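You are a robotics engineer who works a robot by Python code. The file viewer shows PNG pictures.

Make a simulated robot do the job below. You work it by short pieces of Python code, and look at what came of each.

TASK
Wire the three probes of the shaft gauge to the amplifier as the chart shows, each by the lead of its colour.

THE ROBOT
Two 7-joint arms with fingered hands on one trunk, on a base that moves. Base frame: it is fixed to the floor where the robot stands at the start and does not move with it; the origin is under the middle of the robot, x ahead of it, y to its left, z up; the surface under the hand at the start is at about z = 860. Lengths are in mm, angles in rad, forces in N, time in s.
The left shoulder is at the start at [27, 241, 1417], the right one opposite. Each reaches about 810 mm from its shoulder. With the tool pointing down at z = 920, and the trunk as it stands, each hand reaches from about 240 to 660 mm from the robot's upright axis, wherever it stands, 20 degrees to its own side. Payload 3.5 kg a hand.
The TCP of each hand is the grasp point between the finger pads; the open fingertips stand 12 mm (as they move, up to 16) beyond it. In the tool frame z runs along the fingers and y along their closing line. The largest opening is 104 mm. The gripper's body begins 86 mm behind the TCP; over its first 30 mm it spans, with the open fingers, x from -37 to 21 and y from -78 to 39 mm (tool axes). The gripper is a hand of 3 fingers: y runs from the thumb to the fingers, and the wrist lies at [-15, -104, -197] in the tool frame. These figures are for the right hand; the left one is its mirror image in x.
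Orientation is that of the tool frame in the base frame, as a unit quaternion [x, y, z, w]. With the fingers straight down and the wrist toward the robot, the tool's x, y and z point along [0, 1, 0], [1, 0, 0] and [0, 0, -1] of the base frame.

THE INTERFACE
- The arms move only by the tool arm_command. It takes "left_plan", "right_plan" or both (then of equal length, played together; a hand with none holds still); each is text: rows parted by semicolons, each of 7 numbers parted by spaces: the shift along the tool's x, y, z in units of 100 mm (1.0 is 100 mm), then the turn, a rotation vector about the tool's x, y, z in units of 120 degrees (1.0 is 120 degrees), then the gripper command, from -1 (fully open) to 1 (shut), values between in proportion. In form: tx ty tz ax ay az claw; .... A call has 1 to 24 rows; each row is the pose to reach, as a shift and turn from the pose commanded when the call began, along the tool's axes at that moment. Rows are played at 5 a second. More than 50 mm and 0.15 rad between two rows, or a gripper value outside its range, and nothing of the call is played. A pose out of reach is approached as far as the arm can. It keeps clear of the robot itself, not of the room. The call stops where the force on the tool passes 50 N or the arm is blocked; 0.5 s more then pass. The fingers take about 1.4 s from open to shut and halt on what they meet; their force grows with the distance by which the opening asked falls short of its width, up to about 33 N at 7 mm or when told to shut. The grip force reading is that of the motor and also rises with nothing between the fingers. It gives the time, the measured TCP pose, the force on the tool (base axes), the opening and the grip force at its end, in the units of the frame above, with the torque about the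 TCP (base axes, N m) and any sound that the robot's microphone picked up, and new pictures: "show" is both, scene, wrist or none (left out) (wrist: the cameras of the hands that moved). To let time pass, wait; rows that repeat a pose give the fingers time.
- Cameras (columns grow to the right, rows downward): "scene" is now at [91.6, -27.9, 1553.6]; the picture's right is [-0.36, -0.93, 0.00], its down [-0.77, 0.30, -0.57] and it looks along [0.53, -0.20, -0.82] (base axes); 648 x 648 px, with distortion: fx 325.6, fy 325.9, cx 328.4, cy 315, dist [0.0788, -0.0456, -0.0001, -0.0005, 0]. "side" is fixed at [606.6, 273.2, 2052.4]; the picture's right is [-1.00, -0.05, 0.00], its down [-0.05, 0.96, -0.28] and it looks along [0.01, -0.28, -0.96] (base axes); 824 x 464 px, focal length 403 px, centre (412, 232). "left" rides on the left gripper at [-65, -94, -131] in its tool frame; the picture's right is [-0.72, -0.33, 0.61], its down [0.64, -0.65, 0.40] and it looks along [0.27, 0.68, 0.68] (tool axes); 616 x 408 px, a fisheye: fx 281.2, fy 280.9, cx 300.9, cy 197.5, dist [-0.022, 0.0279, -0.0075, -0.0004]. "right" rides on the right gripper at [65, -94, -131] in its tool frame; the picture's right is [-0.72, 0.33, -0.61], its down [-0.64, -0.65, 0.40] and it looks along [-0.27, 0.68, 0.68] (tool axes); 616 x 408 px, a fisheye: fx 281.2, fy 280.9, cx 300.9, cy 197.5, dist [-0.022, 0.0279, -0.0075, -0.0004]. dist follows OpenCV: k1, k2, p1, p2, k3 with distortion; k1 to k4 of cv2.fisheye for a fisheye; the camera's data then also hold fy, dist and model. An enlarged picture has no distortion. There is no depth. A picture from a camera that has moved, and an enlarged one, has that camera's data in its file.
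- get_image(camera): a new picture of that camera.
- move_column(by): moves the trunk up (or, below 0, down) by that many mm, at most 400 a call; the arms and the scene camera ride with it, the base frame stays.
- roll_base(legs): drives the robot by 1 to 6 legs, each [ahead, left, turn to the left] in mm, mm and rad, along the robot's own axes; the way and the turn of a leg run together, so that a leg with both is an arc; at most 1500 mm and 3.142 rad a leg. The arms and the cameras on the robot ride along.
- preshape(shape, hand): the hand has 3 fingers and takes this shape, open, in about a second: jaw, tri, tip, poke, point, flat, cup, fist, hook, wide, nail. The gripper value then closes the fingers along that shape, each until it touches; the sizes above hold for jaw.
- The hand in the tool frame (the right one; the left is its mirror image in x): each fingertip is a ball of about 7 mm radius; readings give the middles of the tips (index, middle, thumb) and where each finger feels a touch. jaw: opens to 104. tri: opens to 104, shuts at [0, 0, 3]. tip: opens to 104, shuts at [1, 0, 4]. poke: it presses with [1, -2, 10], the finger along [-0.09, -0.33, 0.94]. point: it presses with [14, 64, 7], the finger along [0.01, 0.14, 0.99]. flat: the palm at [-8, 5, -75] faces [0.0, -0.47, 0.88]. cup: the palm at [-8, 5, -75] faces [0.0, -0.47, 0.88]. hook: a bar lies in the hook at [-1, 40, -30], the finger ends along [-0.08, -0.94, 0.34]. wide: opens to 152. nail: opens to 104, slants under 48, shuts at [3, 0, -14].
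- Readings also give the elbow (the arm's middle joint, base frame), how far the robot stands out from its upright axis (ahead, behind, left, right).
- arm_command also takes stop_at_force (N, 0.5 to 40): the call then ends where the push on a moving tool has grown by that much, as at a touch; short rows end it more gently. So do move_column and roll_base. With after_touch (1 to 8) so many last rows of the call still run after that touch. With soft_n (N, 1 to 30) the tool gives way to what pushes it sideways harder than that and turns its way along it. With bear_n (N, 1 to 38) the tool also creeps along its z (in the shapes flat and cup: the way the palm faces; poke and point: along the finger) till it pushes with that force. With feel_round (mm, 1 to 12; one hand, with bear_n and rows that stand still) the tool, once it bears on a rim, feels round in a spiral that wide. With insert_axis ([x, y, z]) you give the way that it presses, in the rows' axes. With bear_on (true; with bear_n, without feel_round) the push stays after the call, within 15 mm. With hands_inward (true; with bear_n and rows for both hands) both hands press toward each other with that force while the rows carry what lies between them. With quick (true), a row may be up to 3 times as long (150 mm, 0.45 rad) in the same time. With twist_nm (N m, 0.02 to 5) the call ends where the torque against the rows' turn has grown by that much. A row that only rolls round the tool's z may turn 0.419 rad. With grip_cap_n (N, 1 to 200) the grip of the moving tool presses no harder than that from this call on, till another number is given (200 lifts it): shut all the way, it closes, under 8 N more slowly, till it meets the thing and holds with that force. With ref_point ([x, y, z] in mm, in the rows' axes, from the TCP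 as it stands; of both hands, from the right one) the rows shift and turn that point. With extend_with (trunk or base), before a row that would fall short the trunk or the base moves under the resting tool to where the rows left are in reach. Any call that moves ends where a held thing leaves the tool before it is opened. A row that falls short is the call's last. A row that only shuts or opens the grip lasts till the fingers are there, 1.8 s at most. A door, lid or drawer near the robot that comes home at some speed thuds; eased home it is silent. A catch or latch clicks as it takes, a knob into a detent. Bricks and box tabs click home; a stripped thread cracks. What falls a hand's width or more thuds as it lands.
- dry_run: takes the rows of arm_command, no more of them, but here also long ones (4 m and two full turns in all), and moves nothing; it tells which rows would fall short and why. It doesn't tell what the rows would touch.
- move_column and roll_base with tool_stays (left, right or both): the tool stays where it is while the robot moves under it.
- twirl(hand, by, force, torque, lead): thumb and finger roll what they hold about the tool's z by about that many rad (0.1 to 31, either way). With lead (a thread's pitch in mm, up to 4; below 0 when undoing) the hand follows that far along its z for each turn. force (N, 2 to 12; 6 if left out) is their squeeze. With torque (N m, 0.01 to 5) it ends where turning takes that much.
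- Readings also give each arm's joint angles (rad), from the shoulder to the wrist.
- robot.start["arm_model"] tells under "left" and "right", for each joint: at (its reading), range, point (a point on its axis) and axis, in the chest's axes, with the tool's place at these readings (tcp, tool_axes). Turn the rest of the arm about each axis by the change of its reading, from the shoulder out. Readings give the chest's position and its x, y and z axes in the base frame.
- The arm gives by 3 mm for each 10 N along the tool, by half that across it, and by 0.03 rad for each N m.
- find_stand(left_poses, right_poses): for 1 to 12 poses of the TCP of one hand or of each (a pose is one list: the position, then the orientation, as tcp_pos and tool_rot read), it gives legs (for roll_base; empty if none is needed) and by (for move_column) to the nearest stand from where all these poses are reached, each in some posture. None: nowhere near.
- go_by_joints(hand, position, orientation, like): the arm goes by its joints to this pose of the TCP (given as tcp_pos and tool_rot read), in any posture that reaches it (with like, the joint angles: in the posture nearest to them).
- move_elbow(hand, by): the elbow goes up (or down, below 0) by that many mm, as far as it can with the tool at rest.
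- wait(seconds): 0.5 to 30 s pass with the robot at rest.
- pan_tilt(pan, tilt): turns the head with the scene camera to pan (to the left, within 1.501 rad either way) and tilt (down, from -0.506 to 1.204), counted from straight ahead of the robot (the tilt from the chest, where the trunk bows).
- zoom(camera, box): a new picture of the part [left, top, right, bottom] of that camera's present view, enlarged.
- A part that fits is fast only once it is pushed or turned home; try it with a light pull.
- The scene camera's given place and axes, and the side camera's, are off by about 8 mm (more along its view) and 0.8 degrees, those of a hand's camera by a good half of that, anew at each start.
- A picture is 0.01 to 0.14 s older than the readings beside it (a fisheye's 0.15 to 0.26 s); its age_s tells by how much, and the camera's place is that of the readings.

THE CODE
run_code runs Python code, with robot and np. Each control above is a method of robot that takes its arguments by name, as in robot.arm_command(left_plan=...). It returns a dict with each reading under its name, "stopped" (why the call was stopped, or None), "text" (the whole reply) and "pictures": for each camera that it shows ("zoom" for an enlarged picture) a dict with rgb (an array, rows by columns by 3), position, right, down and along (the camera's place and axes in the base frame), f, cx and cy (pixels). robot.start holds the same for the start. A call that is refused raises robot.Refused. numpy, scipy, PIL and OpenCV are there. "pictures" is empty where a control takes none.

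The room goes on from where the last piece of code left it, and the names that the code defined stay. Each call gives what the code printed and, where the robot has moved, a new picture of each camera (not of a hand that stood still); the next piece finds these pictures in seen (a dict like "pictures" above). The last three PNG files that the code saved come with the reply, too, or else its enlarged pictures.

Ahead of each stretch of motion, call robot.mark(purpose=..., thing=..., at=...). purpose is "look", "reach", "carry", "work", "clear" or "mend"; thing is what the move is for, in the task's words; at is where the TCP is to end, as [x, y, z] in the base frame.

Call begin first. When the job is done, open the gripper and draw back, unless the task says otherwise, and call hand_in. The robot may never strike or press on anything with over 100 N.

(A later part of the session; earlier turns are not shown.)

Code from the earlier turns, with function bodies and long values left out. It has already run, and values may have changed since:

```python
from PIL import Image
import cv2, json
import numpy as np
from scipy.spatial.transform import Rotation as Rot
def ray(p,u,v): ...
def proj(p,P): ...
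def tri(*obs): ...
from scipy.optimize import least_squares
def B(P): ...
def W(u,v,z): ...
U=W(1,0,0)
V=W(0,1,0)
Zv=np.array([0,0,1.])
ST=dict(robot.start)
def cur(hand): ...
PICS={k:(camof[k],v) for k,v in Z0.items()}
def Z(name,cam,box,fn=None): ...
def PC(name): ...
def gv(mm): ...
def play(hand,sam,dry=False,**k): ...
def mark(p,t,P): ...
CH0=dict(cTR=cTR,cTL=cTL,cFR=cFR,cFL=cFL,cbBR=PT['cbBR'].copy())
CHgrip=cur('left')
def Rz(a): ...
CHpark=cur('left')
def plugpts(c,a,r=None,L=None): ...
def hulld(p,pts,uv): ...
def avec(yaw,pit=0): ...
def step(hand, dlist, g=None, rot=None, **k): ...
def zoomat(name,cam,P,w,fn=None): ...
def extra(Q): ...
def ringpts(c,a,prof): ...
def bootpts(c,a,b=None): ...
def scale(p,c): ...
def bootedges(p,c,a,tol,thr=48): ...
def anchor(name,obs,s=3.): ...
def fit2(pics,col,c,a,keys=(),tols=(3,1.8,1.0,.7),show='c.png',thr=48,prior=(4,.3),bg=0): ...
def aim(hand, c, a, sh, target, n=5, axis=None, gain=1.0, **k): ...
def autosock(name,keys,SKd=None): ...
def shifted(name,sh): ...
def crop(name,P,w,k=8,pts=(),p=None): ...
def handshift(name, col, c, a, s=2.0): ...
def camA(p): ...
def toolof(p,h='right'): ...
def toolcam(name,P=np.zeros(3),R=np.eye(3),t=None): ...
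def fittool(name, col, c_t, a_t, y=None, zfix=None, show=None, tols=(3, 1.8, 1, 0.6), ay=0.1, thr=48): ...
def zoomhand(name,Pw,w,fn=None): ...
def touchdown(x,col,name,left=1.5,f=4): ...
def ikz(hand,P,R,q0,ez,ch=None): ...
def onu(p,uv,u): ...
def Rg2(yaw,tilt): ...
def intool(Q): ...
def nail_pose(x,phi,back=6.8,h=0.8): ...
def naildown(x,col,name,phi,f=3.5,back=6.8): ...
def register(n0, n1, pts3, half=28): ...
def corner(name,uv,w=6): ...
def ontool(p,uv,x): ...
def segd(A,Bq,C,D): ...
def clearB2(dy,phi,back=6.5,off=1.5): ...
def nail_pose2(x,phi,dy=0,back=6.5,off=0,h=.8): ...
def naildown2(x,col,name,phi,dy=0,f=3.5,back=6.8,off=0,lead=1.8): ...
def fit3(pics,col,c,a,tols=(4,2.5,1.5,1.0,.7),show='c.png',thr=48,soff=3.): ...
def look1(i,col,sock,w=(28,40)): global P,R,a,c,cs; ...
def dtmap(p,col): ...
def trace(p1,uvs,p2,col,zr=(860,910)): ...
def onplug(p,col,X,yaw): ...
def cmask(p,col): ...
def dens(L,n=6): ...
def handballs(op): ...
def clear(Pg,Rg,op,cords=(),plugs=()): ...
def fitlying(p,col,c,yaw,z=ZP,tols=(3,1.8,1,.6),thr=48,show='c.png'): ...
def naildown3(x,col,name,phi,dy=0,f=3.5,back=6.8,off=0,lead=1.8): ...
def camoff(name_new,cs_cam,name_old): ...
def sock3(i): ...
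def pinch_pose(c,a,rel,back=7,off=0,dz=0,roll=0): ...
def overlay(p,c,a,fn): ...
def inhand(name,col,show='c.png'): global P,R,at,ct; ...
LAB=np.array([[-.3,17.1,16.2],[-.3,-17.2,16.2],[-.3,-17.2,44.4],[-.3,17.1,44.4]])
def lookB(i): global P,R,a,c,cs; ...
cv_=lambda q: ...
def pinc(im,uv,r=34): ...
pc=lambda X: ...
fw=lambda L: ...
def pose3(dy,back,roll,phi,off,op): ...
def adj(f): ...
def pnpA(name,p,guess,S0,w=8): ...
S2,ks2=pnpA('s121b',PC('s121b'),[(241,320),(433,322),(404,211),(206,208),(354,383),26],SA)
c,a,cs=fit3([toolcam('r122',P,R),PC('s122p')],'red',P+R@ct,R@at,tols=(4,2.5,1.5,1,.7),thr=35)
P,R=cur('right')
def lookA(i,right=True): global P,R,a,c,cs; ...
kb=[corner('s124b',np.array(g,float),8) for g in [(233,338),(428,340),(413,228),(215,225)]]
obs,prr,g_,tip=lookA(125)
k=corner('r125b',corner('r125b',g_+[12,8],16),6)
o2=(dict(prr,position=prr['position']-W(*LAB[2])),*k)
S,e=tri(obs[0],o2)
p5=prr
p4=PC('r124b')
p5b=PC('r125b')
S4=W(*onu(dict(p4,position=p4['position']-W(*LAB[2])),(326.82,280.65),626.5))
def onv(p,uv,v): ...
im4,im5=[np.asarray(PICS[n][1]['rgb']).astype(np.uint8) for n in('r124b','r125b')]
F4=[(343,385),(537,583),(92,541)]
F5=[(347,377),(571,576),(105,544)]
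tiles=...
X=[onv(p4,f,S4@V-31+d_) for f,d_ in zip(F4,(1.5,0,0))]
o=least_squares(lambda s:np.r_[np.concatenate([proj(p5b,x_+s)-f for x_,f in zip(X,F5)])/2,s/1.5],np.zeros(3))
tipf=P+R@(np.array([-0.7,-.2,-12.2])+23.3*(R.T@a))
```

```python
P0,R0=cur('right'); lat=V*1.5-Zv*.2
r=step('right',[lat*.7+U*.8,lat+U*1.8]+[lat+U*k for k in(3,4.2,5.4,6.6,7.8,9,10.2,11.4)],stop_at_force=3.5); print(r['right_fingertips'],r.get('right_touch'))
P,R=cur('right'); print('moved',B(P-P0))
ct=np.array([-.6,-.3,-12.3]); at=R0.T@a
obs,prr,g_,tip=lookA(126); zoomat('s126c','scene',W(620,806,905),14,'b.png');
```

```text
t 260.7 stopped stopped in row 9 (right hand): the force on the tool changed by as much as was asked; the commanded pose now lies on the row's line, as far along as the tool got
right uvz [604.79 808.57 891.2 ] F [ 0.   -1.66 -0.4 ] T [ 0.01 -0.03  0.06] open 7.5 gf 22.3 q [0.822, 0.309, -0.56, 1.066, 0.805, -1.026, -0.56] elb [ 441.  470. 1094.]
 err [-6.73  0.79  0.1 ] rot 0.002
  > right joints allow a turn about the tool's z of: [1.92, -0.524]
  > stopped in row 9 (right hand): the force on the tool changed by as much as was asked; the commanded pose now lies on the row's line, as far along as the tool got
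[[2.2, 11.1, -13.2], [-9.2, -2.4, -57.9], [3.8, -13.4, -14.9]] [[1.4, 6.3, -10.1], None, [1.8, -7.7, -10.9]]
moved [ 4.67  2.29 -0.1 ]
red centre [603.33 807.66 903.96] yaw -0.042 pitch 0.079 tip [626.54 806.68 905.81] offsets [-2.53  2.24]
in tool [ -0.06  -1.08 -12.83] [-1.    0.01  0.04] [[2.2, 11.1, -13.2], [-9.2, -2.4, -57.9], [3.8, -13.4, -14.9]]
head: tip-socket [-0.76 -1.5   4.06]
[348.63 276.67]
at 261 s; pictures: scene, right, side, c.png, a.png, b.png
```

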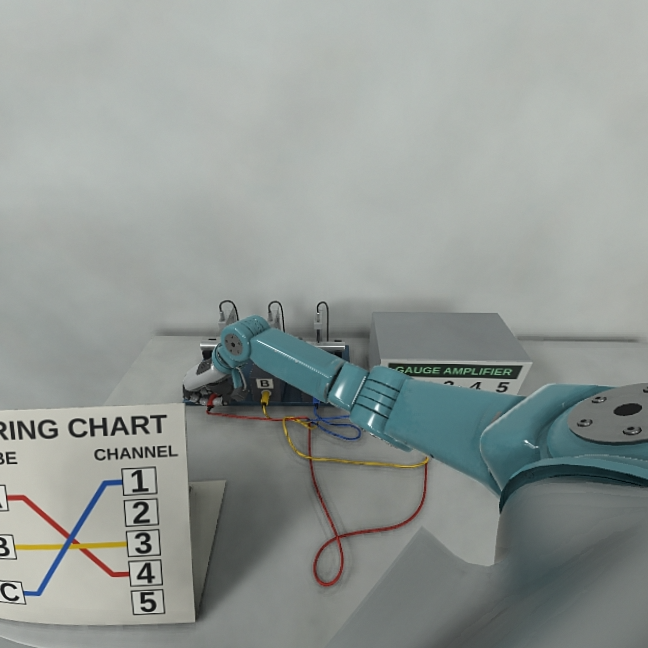

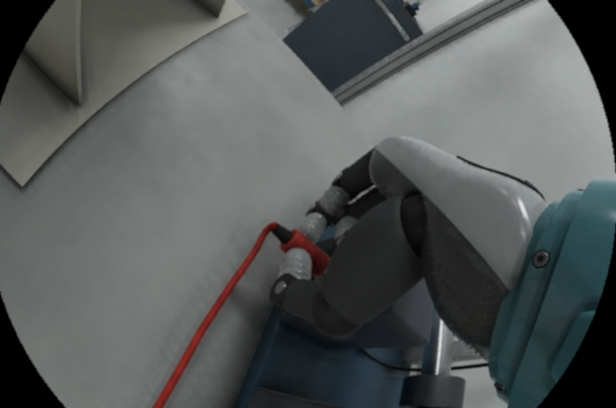

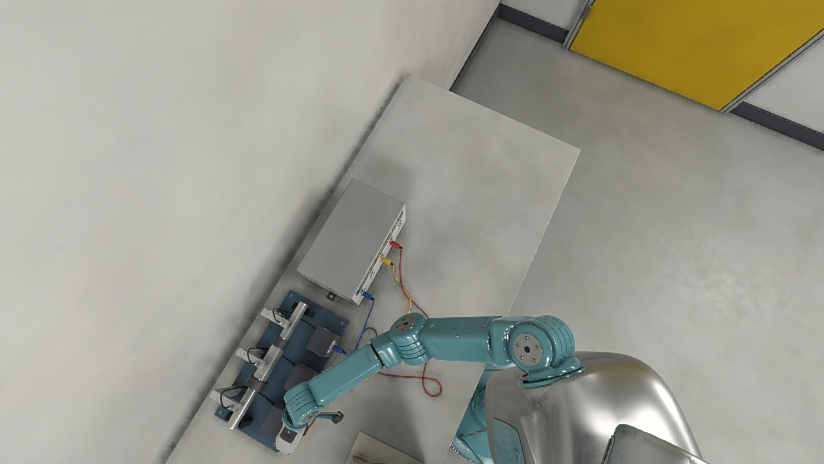

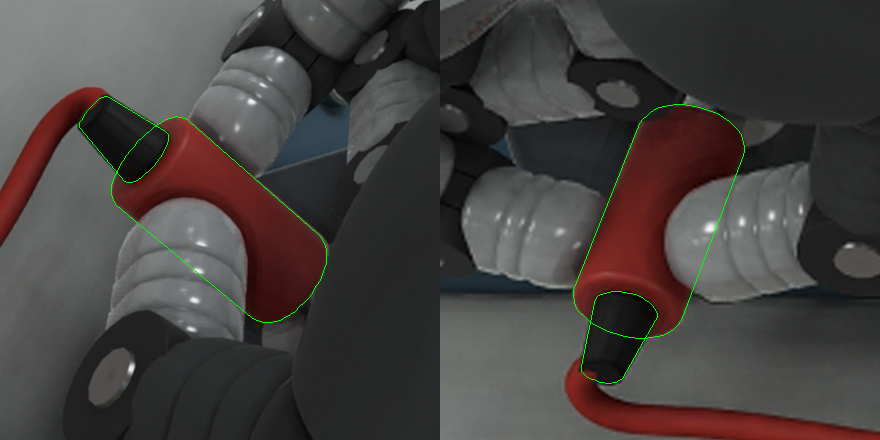

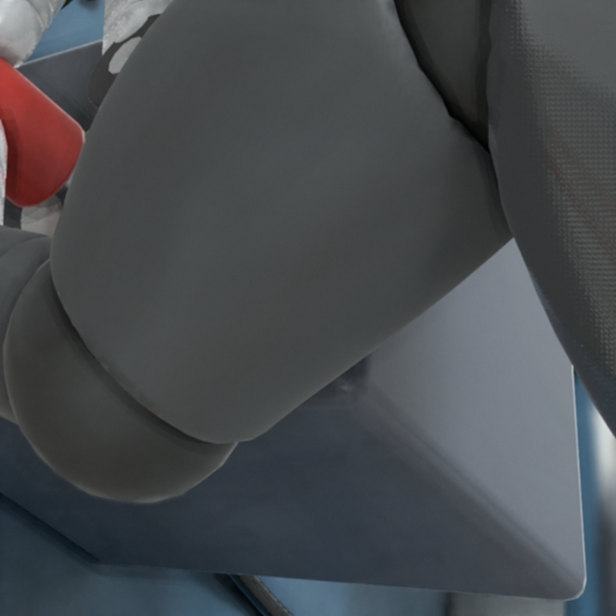

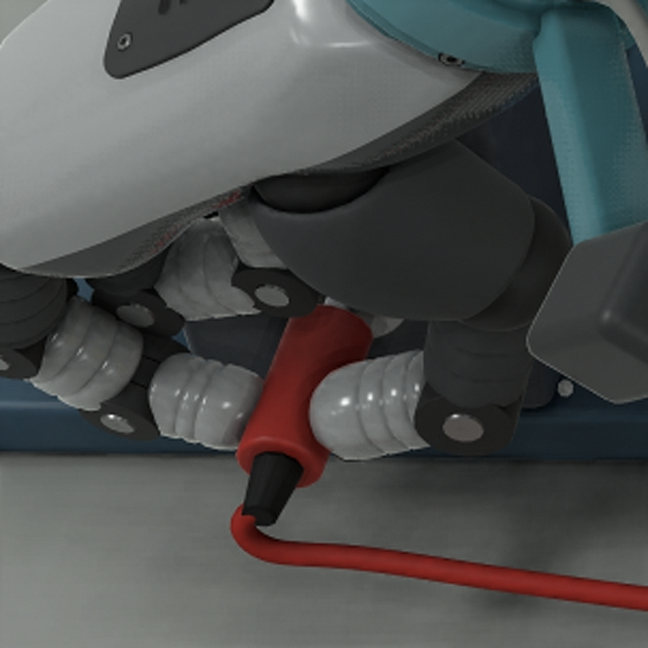

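```python
pa=PC('r121b'); ctr=onu(pa,ks2[4],627)
ctr=onu(pa,(202,388),627); print([np.linalg.norm(onu(pa,q_,627)-ctr).round(2) for q_ in [(220,320),(268,369),(185,457),(139,407),(207,367),(221,384),(225,383)]])
P,R=cur('right'); pr=zoomhand('r127',W(622,806,905),22); ps=zoomat('s127','scene',W(622,806,905),7); ps=camoff('s127',cs[1],'s126')
def ringpts(S,r): t=np.linspace(0,2*np.pi,40); return S+r*(np.cos(t)[:,None]*V+np.sin(t)[:,None]*Zv)
def ov(p,S,fn,alpha=1.5):
    im=cv2.convertScaleAbs(np.asarray(p['rgb']).astype(np.uint8),alpha=alpha)
    for r_ in(11.5,3.4):
        for q_ in proj(p,ringpts(S,r_)): cv2.circle(im,tuple(q_.round().astype(int).tolist()),1,(0,255,0),-1)
    for q_ in hulld(p,plugpts(c,a),np.zeros((1,2)))[1]: cv2.circle(im,tuple(q_.round().astype(int).tolist()),1,(255,255,0),-1)
    Image.fromarray(im).save(fn)
ov(pr,tip,'a.png'); ov(ps,tip,'b.png'); print(B(tip))
```

```text
[np.float64(11.11), np.float64(11.26), np.float64(11.32), np.float64(11.16), np.float64(3.44), np.float64(3.3), np.float64(3.99)]
[626.54 806.68 905.81]
at 261 s; pictures: a.png, b.png
```

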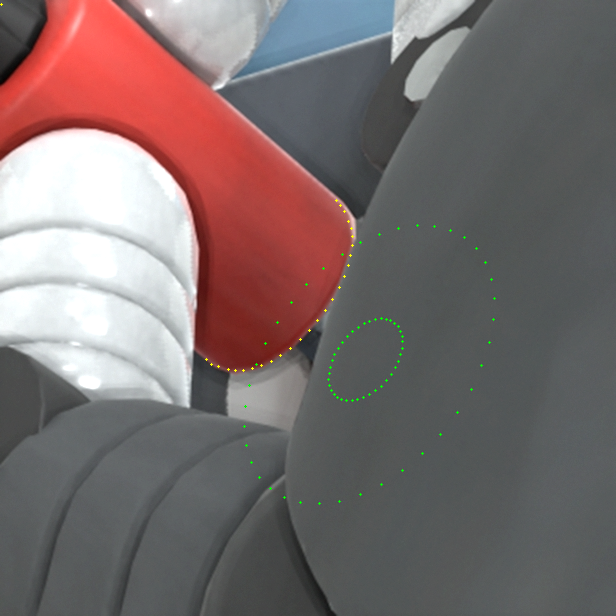

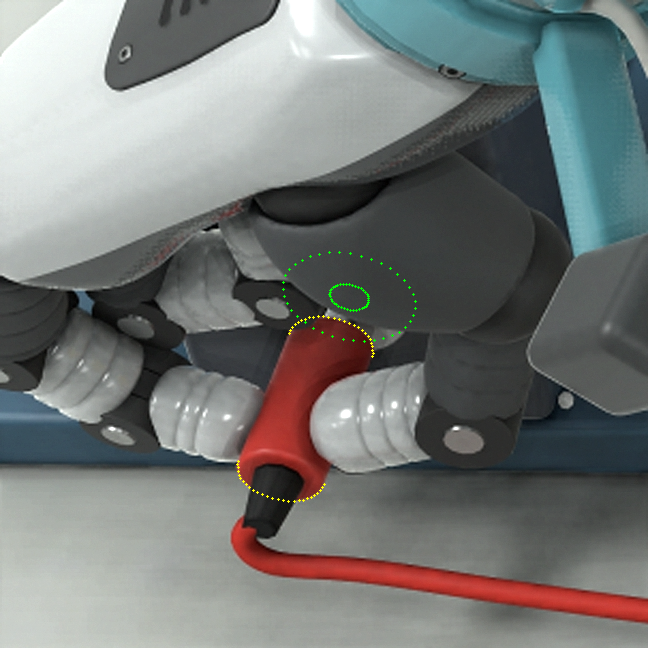

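```python
P,R=cur('right'); P0=P.copy(); pv=P+R@np.array([2.2,-.8,-12.]); sam=[]
for f,du in((.1,1.5),(.35,2.2),(.65,2.6),(.9,2.8),(1,3.)):
    Rr=Rot.from_rotvec(-V*.21*f).as_matrix(); sam.append((pv+Rr@(P-pv)+U*du+Zv*1.8*f-V*.6*f,Rr@R,1))
print('lean',np.arcsin(sam[-1][1][:,2]@U))
r=play('right',sam,stop_at_force=9,grip_cap_n=25); print(r['right_fingertips'],r.get('right_touch'))
P,R=cur('right'); ct=np.array([-.3,-.6,-11.8]); at=R.T@U
obs,prr,g_,tip=lookA(128); zoomat('s128c','scene',W(620,806,905),14,'b.png');
```

```text
lean 0.32454211449372455
t 262.0 stopped None
right uvz [608.56 807.13 892.5 ] F [-5.29 -0.49 -3.9 ] T [0.02 0.03 0.03] open 6.8 gf 24.5 q [0.745, 0.335, -0.614, 1.232, 0.583, -0.96, -0.449] elb [ 430.  456. 1081.]
 err [-1.59 -0.84 -1.51] rot 0.013
  > right joints allow a turn about the tool's z of: [2.094, -0.873]
[[5.1, 10.8, -13.1], [-9.2, -2.4, -57.9], [3.7, -12.6, -15.3]] [[1.7, 5.9, -9.6], None, [3.0, -7.8, -11.2]]
Traceback (most recent call last):
  File "code198", line 5, in lookA
    c,a,cs=fit3([toolcam('r%d'%i,P,R),PC('s%d'%i)],'red',P+R@ct,R@at,tols=(3.5,2.2,1.5,1,.7),thr=35); print('in tool',R.T@(c-P),R.T@a,ST['right_fingertips'])
           ~~~~^^^^^^^^^^^^^^^^^^^^^^^^^^^^^^^^^^^^^^^^^^^^^^^^^^^^^^^^^^^^^^^^^^^^^^^^^^^^^^^^^^^^^
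  File "code112", line 5, in fit3
    E=[(edgepts(p,col,x[:3],avec(x[3],x[4]),tl,0)[0],bootedges(p,x[:3],avec(x[3],x[4]),tl,thr),scale(p,x[:3])) for p in cams(x)]
                                                     ~~~~~~~~~^^^^^^^^^^^^^^^^^^^^^^^^^^^^^^^^
  File "code41", line 16, in bootedges
    uv=np.vstack([x[:,0] for x in cs]).astype(float); d,h=hulld(p,bootpts(c,a),uv); uv=uv[np.abs(d)<tol*scale(p,c)]
                                                                  ~~~~~~~^^^^^
  File "code41", line 9, in bootpts
    b0,b1,bl=b if b is not None else (PL['b0'],PL['b1'],PL['bl']); return ringpts(c,a,[(-PL['L']/2,b0),(-PL['L']/2-bl,b1)])
                                                                          ~~~~~~~^^^^^^^^^^^^^^^^^^^^^^^^^^^^^^^^^^^^^^^^^^
TypeError: ringpts() takes 2 positional arguments but 3 were given
at 262 s; pictures: scene, right, side, 797_zoom.png, 799_zoom.png
```

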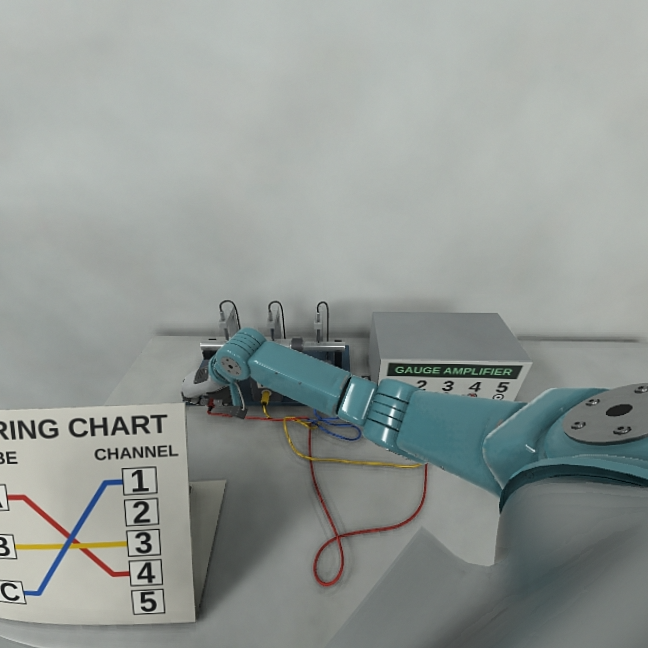

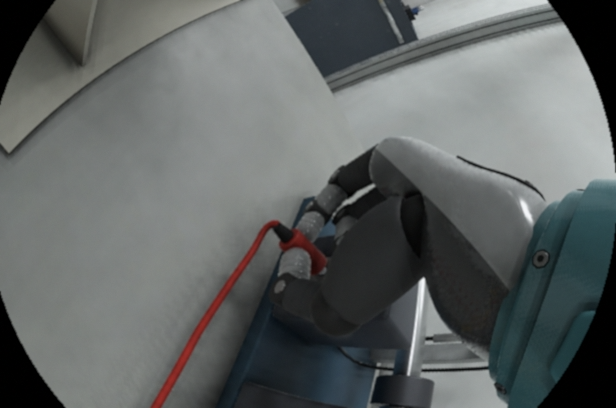

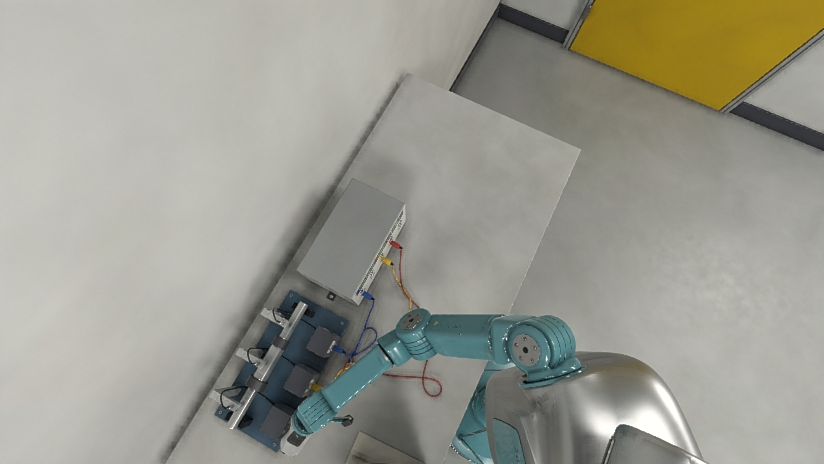

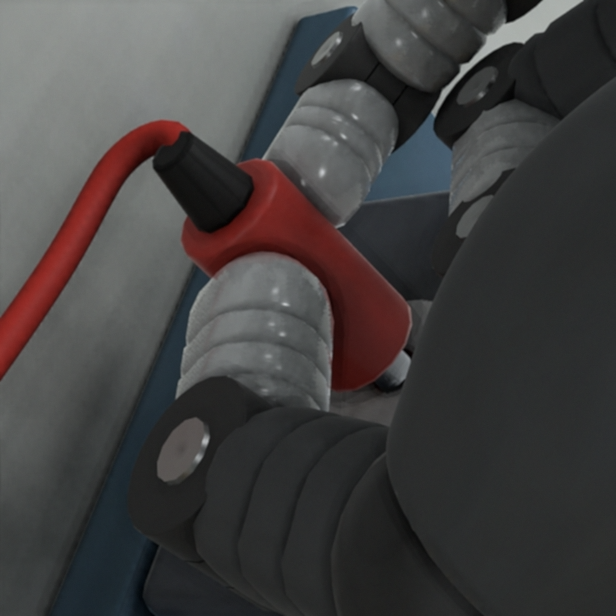

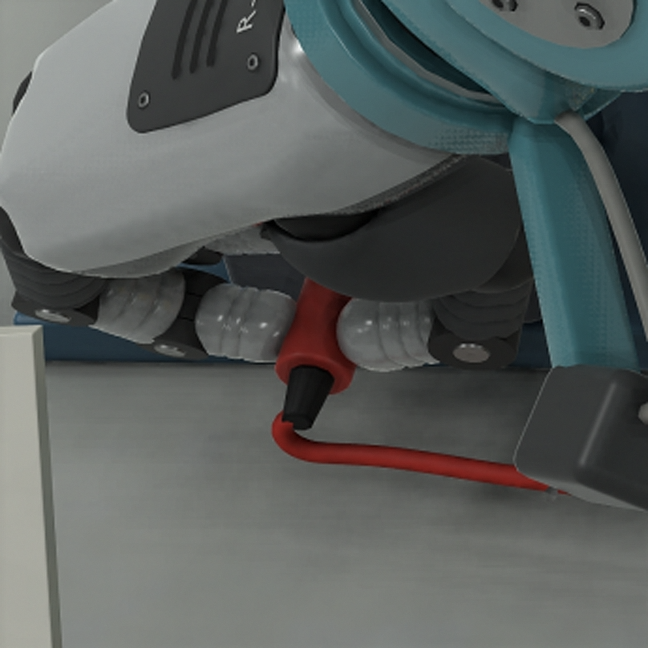

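```python
sockring=ringpts
def ringpts(c,a,L,n=36):
    a=a/np.linalg.norm(a); e1=np.cross(a,[0,0,1.]) if abs(a[2])<.9 else np.cross(a,[0,1.,0]); e1/=np.linalg.norm(e1); e2=np.cross(a,e1); t=np.linspace(0,2*np.pi,n,endpoint=False)
    return np.vstack([c+a*s+r*(np.cos(t)[:,None]*e1+np.sin(t)[:,None]*e2) for s,r in L])
ct=np.array([1.,-.8,-12.]); at=np.array([-.98,.03,.2]); inhand('r129','red',show='b.png')
obs,prr,g_,tip=lookA(129)
r=robot.wait(seconds=.5) if False else None
print(ST['right_contact_force'],B(ST['right_contact_force']))
```

```text
r129 centre [  0.57  -0.71 -11.49] axis [-0.98  0.03  0.17]
pinch along -4.2 off axis [-0.35 -0.08 -1.97]
red centre [604.25 806.46 903.44] yaw -0.026 pitch 0.135 tip [627.33 805.86 906.58] offsets [-1.91  1.81]
in tool [  0.69  -0.89 -11.72] [-0.98  0.03  0.18] [[5.1, 10.8, -13.1], [-9.2, -2.4, -57.9], [3.7, -12.6, -15.3]]
head: tip-socket [ 0.03 -1.45  4.17]
[346.91 287.38]
[-5.0, 1.8, -3.9] [-5.29 -0.49 -3.9 ]
at 262 s; pictures: b.png, c.png, a.png
```

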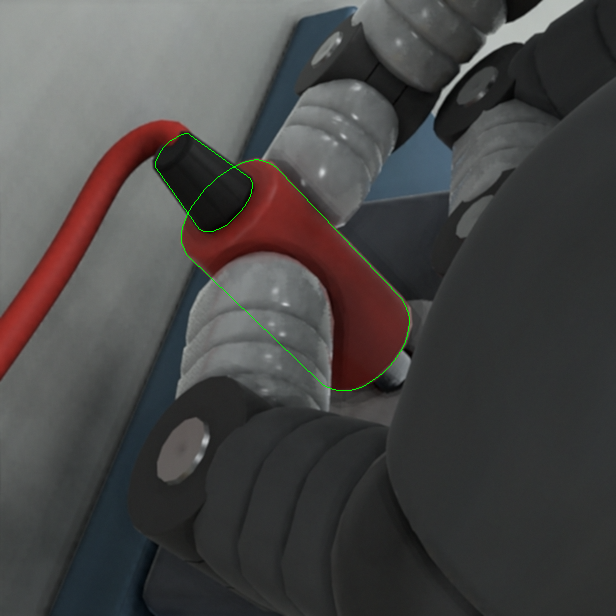

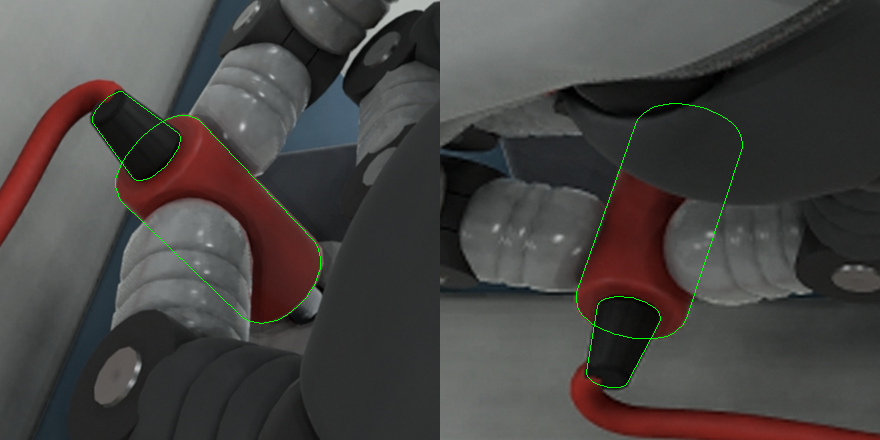

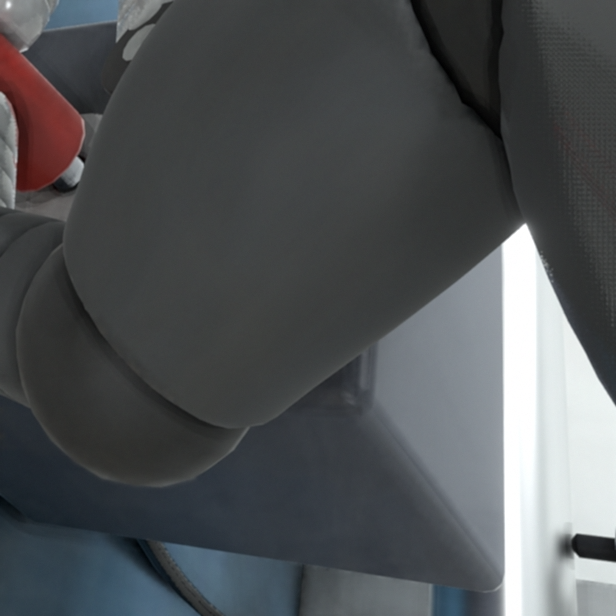

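```python
r=step('right',[Zv*k+U*k*.15-V*k*.08 for k in(1.2,2.6,3.8,4.5)],stop_at_force=7); print(r['right_fingertips'],r.get('right_touch'))
at=np.array([-.95,.03,.29]); inhand('r130','red',show='b.png'); obs,prr,g_,tip=lookA(130)
```

```text
t 263.0 stopped None
right uvz [609.57 808.27 895.9 ] F [-3.78 -0.66 -4.  ] T [-0.03  0.03  0.04] open 6.7 gf 25.1 q [0.749, 0.339, -0.613, 1.241, 0.585, -0.97, -0.445] elb [ 435.  453. 1083.]
 err [ 0.34  1.5  -1.1 ] rot 0.0
  > right joints allow a turn about the tool's z of: [2.094, -0.873]
[[4.3, 11.8, -11.7], [-9.2, -2.4, -57.9], [3.7, -12.6, -15.3]] [[1.8, 7.3, -8.9], None, [3.1, -8.1, -11.4]]
r130 centre [  0.49  -0.22 -10.68] axis [-0.97  0.04  0.24]
pinch along -4.1 off axis [-0.46 -0.04 -1.84]
red centre [604.64 807.27 906.9 ] yaw -0.015 pitch 0.054 tip [627.91 806.93 908.16] offsets [-2.83  1.23]
in tool [  1.25  -1.25 -11.96] [-0.97  0.04  0.25] [[4.3, 11.8, -11.7], [-9.2, -2.4, -57.9], [3.7, -12.6, -15.3]]
head: tip-socket [ 0.61 -1.22  4.89]
[330.81 292.8 ]
at 263 s; pictures: scene, right, side, b.png, c.png, a.png
```

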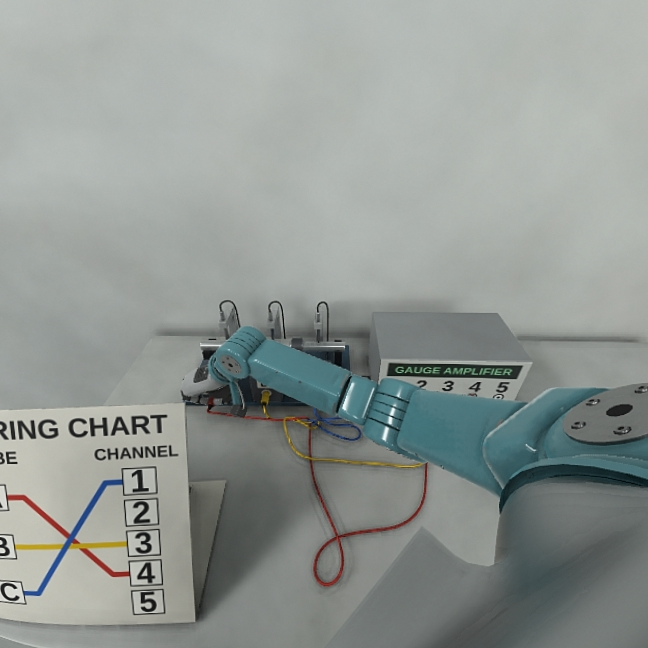

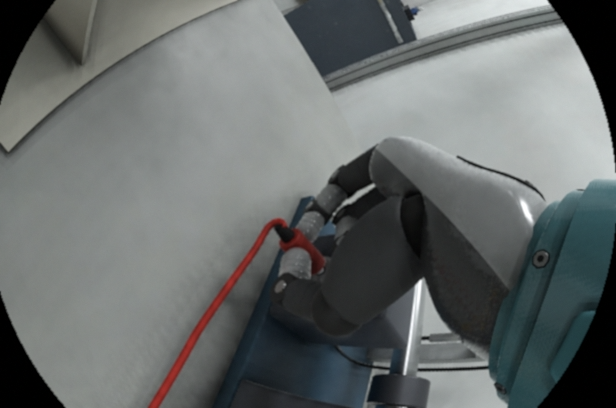

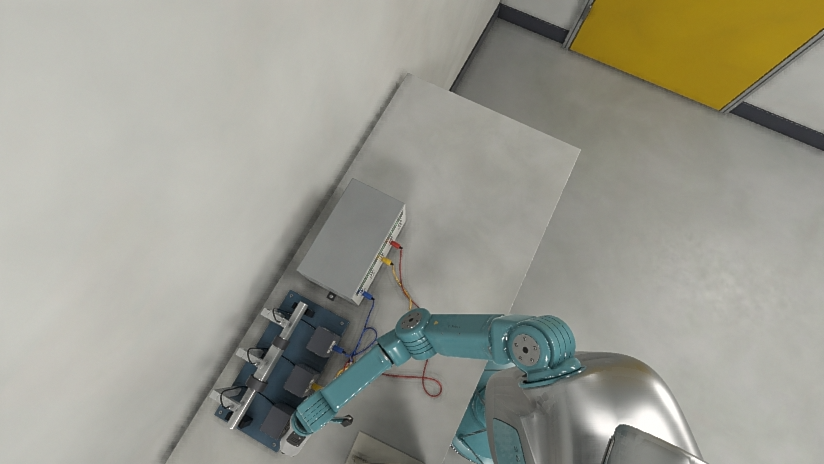

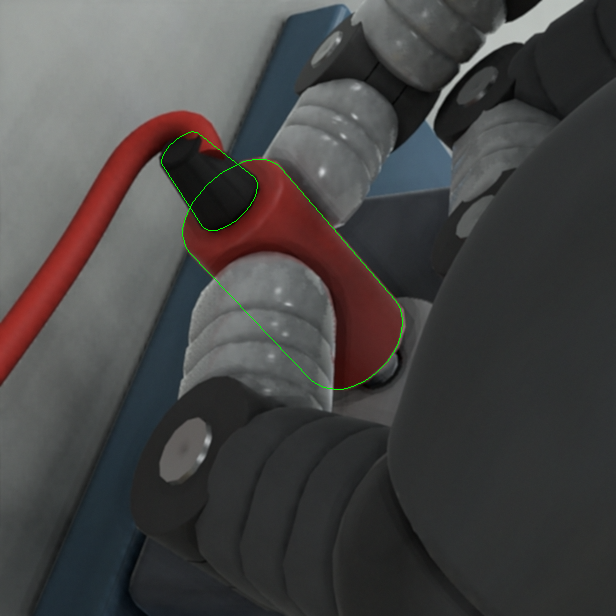

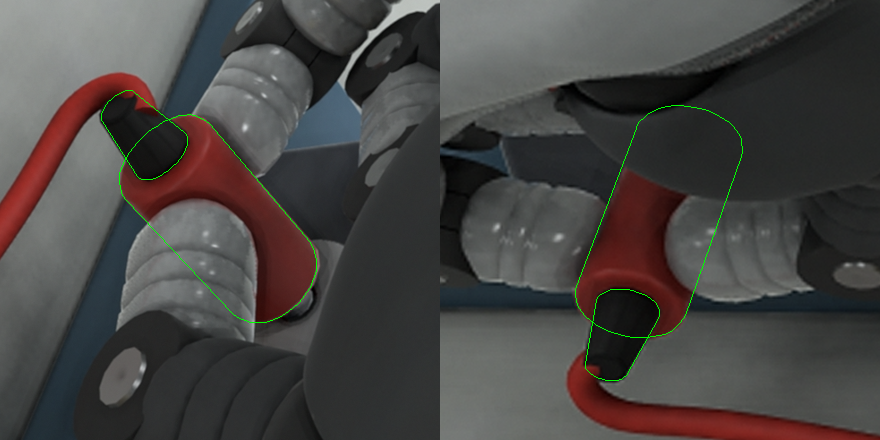

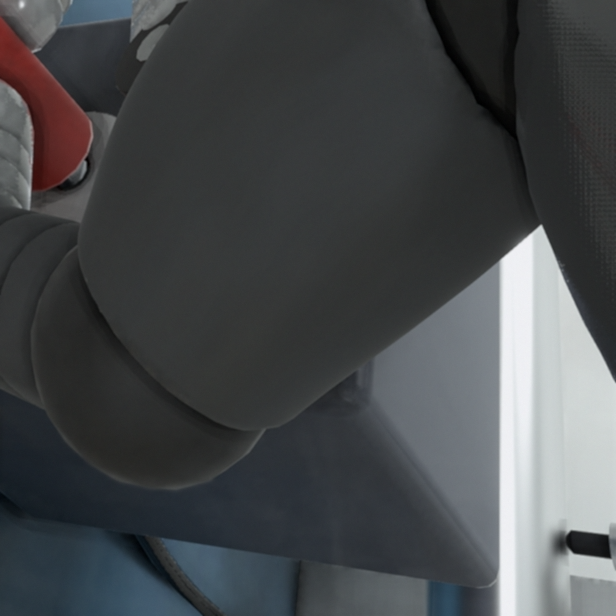

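```python
P0,R0=cur('right')
r=step('right',[U*k-V*k*.1 for k in np.arange(1.5,18.1,1.5)],stop_at_force=17); print(r['right_fingertips'],r.get('right_touch'),r.get('heard'))
P,R=cur('right'); print('moved',B(P-P0))
ct=np.array([1.,-.8,-11.5]); at=np.array([-.96,.03,.28]); inhand('r131','red',show='b.png'); obs,prr,g_,tip=lookA(131); Z('r131c','right',[290,230,350,290],'a.png');
```

```text
t 266.1 stopped stopped in row 12 (right hand): the force on the tool changed by as much as was asked; the commanded pose now lies on the row's line, as far along as the tool got
right uvz [617.01 807.23 897.3 ] F [-2.92 -2.03  0.2 ] T [-0.   -0.09  0.08] open 6.6 gf 25.0 q [0.764, 0.339, -0.613, 1.213, 0.595, -0.956, -0.469] elb [ 436.  456. 1084.]
 err [-10.56   0.76   1.4 ] rot 0.013
  > right joints allow a turn about the tool's z of: [2.094, -0.873]
  > heard: snap
  > stopped in row 12 (right hand): the force on the tool changed by as much as was asked; the commanded pose now lies on the row's line, as far along as the tool got
[[3.9, 11.4, -12.8], [-9.2, -2.4, -57.9], [3.7, -12.6, -15.3]] [[1.2, 6.1, -7.8], [-18.6, 23.5, -28.3], [3.3, -7.7, -9.7]] snap
moved [ 7.44 -1.04  1.4 ]
r131 centre [ 2.61 -0.41 -9.91] axis [-0.95  0.03  0.33]
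pinch along -2.5 off axis [-1.15 -0.11 -3.33]
red centre [610.92 806.63 906.26] yaw -0.022 pitch -0.013 tip [634.21 806.12 905.95] offsets [-1.47  1.34]
in tool [  2.89  -0.87 -10.43] [-0.94  0.03  0.33] [[3.9, 11.4, -12.8], [-9.2, -2.4, -57.9], [3.7, -12.6, -15.3]]
head: tip-socket [ 6.91 -0.64  2.83]
[357.11 284.22]
at 266 s; pictures: scene, right, side, b.png, c.png, a.png
```

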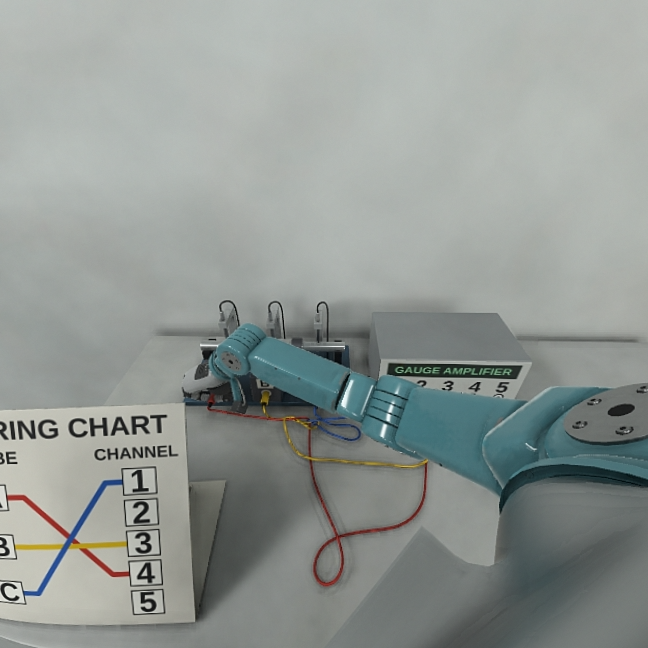

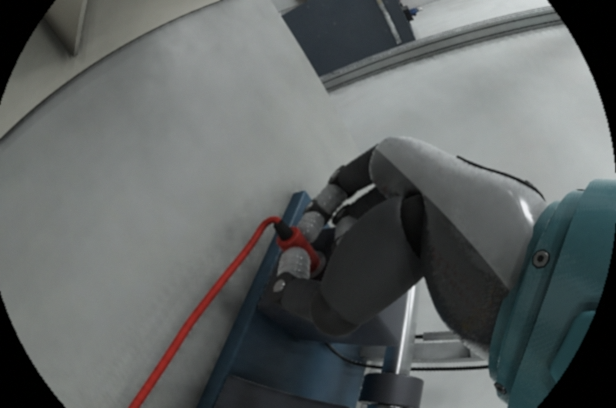

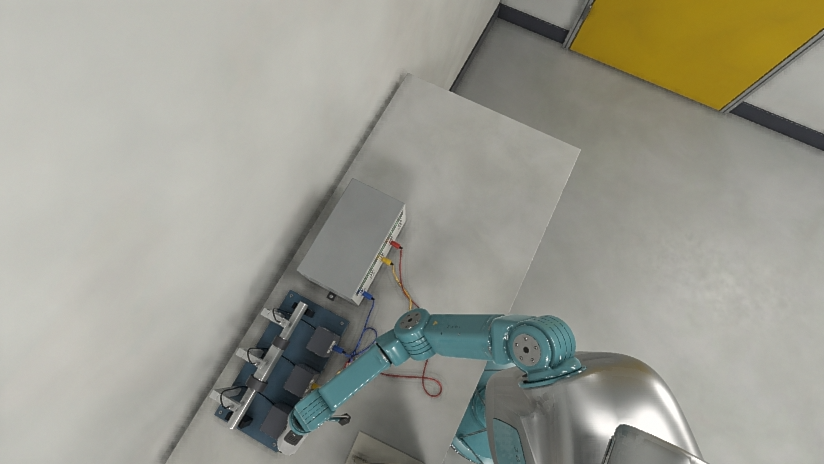

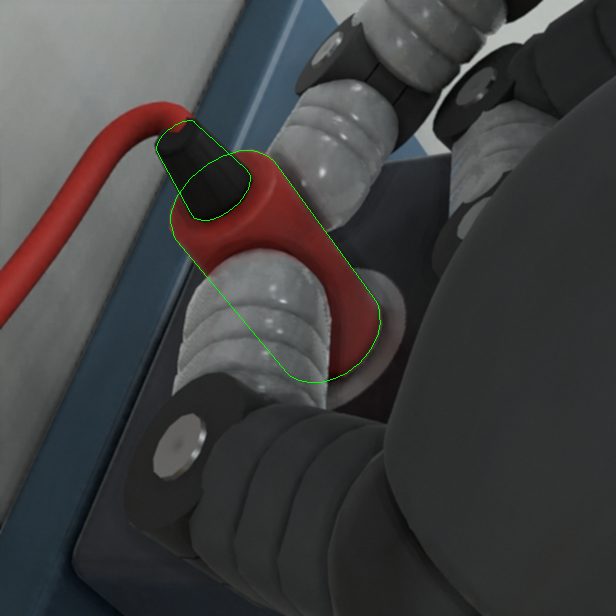

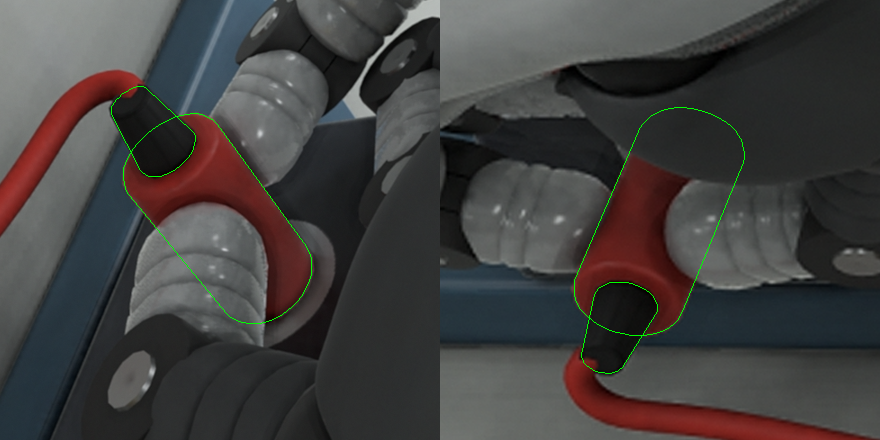

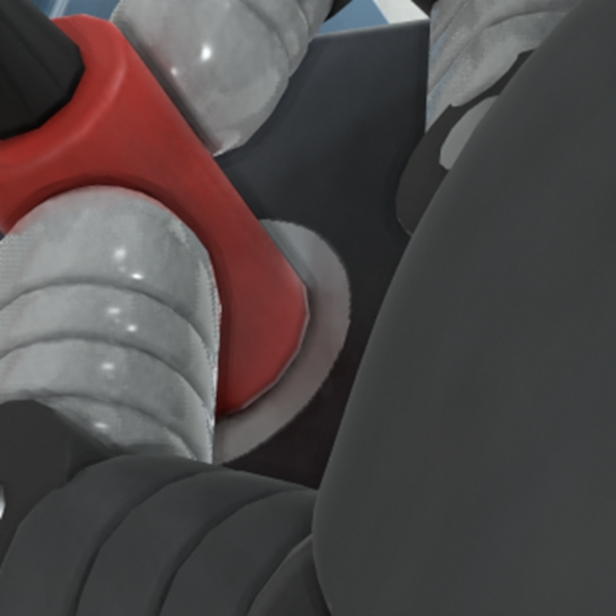

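```python
P0,R0=cur('right')
mark('work','red plug in probe A: light pull',P0-U*4)
r=step('right',[-U*k+V*k*.12 for k in(1.5,3,4.3,4.3,4.3)]); print(B(r['right_mean force']),r['right_fingertips'],r.get('right_touch'))
Z('r132c','right',[290,230,350,290],'a.png');
```

```text
t 267.1 stopped None
right uvz [615.74 806.41 898.6 ] F [ 2.43 -1.18 -3.5 ] T [0.   0.01 0.03] open 6.3 gf 25.3 q [0.761, 0.34, -0.611, 1.227, 0.59, -0.967, -0.457] elb [ 435.  455. 1082.]
 err [ 3.03 -1.33  1.3 ] rot 0.009
  > right joints allow a turn about the tool's z of: [2.094, -0.873]
[ 2.04 -1.17 -4.1 ] [[3.9, 11.6, -12.7], [-9.2, -2.4, -57.9], [3.7, -12.6, -15.3]] [[1.7, 6.7, -7.5], [-19.7, 25.2, -27.5], [2.3, -8.5, -10.0]]
at 267 s; pictures: scene, side, a.png
```

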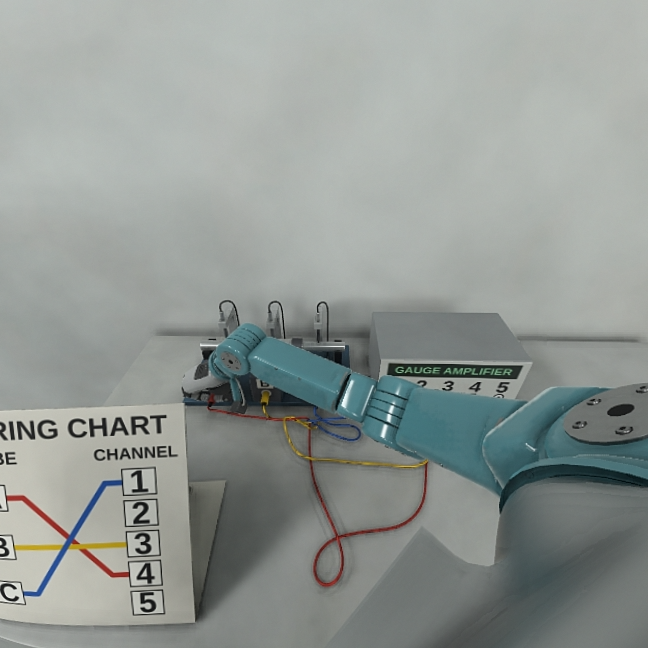

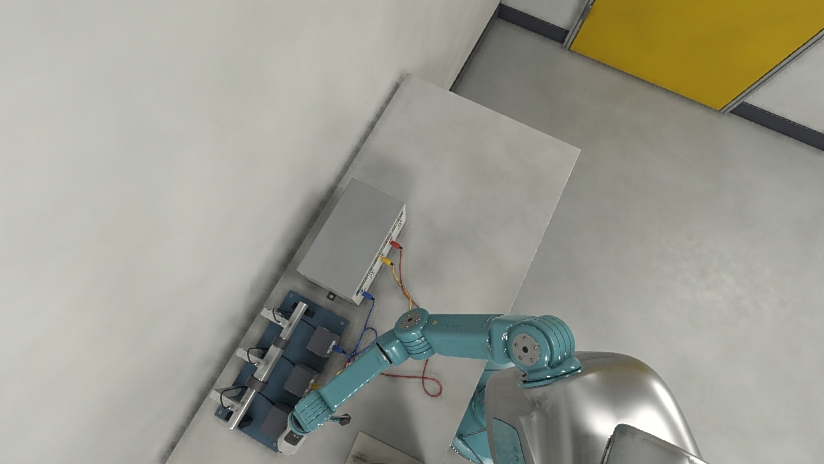

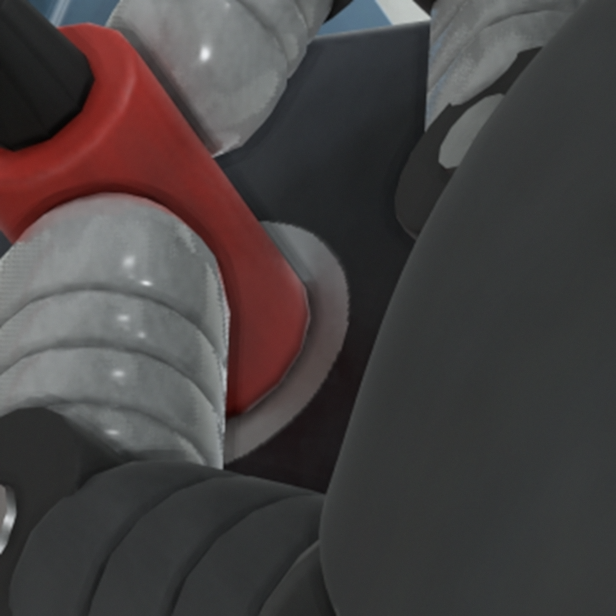

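```python
P,R=cur('right'); g=gv(23)
mark('clear','red plug in probe A',P-U*14+Zv*36)
r=step('right',[-Zv*1.8,-Zv*1.8-U*.3,-Zv*1.5-U*1,Zv*3-U*4,Zv*13-U*8,Zv*27-U*12,Zv*36-U*14],g=[g]*7); print(r['right_fingertips'],r.get('right_touch'))
Z('r133','right',[200,190,340,330],'a.png')
st=robot.start['pictures']
Image.fromarray(np.asarray(st['scene']['rgb']).astype(np.uint8)).save('b.png'); Image.fromarray(np.asarray(st['side']['rgb']).astype(np.uint8)).save('c.png')
print({k:(B(v).round(1) if np.shape(v)==(3,) else v) for k,v in CH0.items()} if isinstance(CH0,dict) else CH0)
print(B(CHgrip[0]),CHgrip[1],B(CHpark[0]),CHpark[1])
```

```text
t 269.0 stopped None
right uvz [600.16 809.5  934.6 ] F [ 0.52 -0.64  0.6 ] T [ 0.01 -0.02 -0.03] open 23.2 gf 0.0 q [0.763, 0.361, -0.604, 1.381, 0.564, -1.093, -0.377] elb [ 439.  448. 1084.]
 err [-1.58  3.09  0.  ] rot 0.002
  > right joints allow a turn about the tool's z of: [2.269, -1.047]
[[3.6, 19.5, -13.0], [-8.8, -3.8, -48.1], [2.9, -20.2, -15.3]] None
{'cTR': array([ 541.6,  278. , 1127.4]), 'cTL': array([ 524.4,  575.3, 1129.8]), 'cFR': array([393.9, 268.4, 867.9]), 'cFL': array([375.6, 566.4, 871. ]), 'cbBR': array([582.5, 279. , 866.9])}
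[ 519.42  423.6  1104.4 ] [[ 0.37  0.8  -0.47]
 [ 0.93 -0.32  0.18]
 [-0.   -0.5  -0.87]] [ 399.22  884.28 1105.  ] [[ 0.37  0.8  -0.47]
 [ 0.93 -0.32  0.18]
 [-0.   -0.5  -0.86]]
at 269 s; pictures: scene, right, side, a.png, b.png, c.png
```

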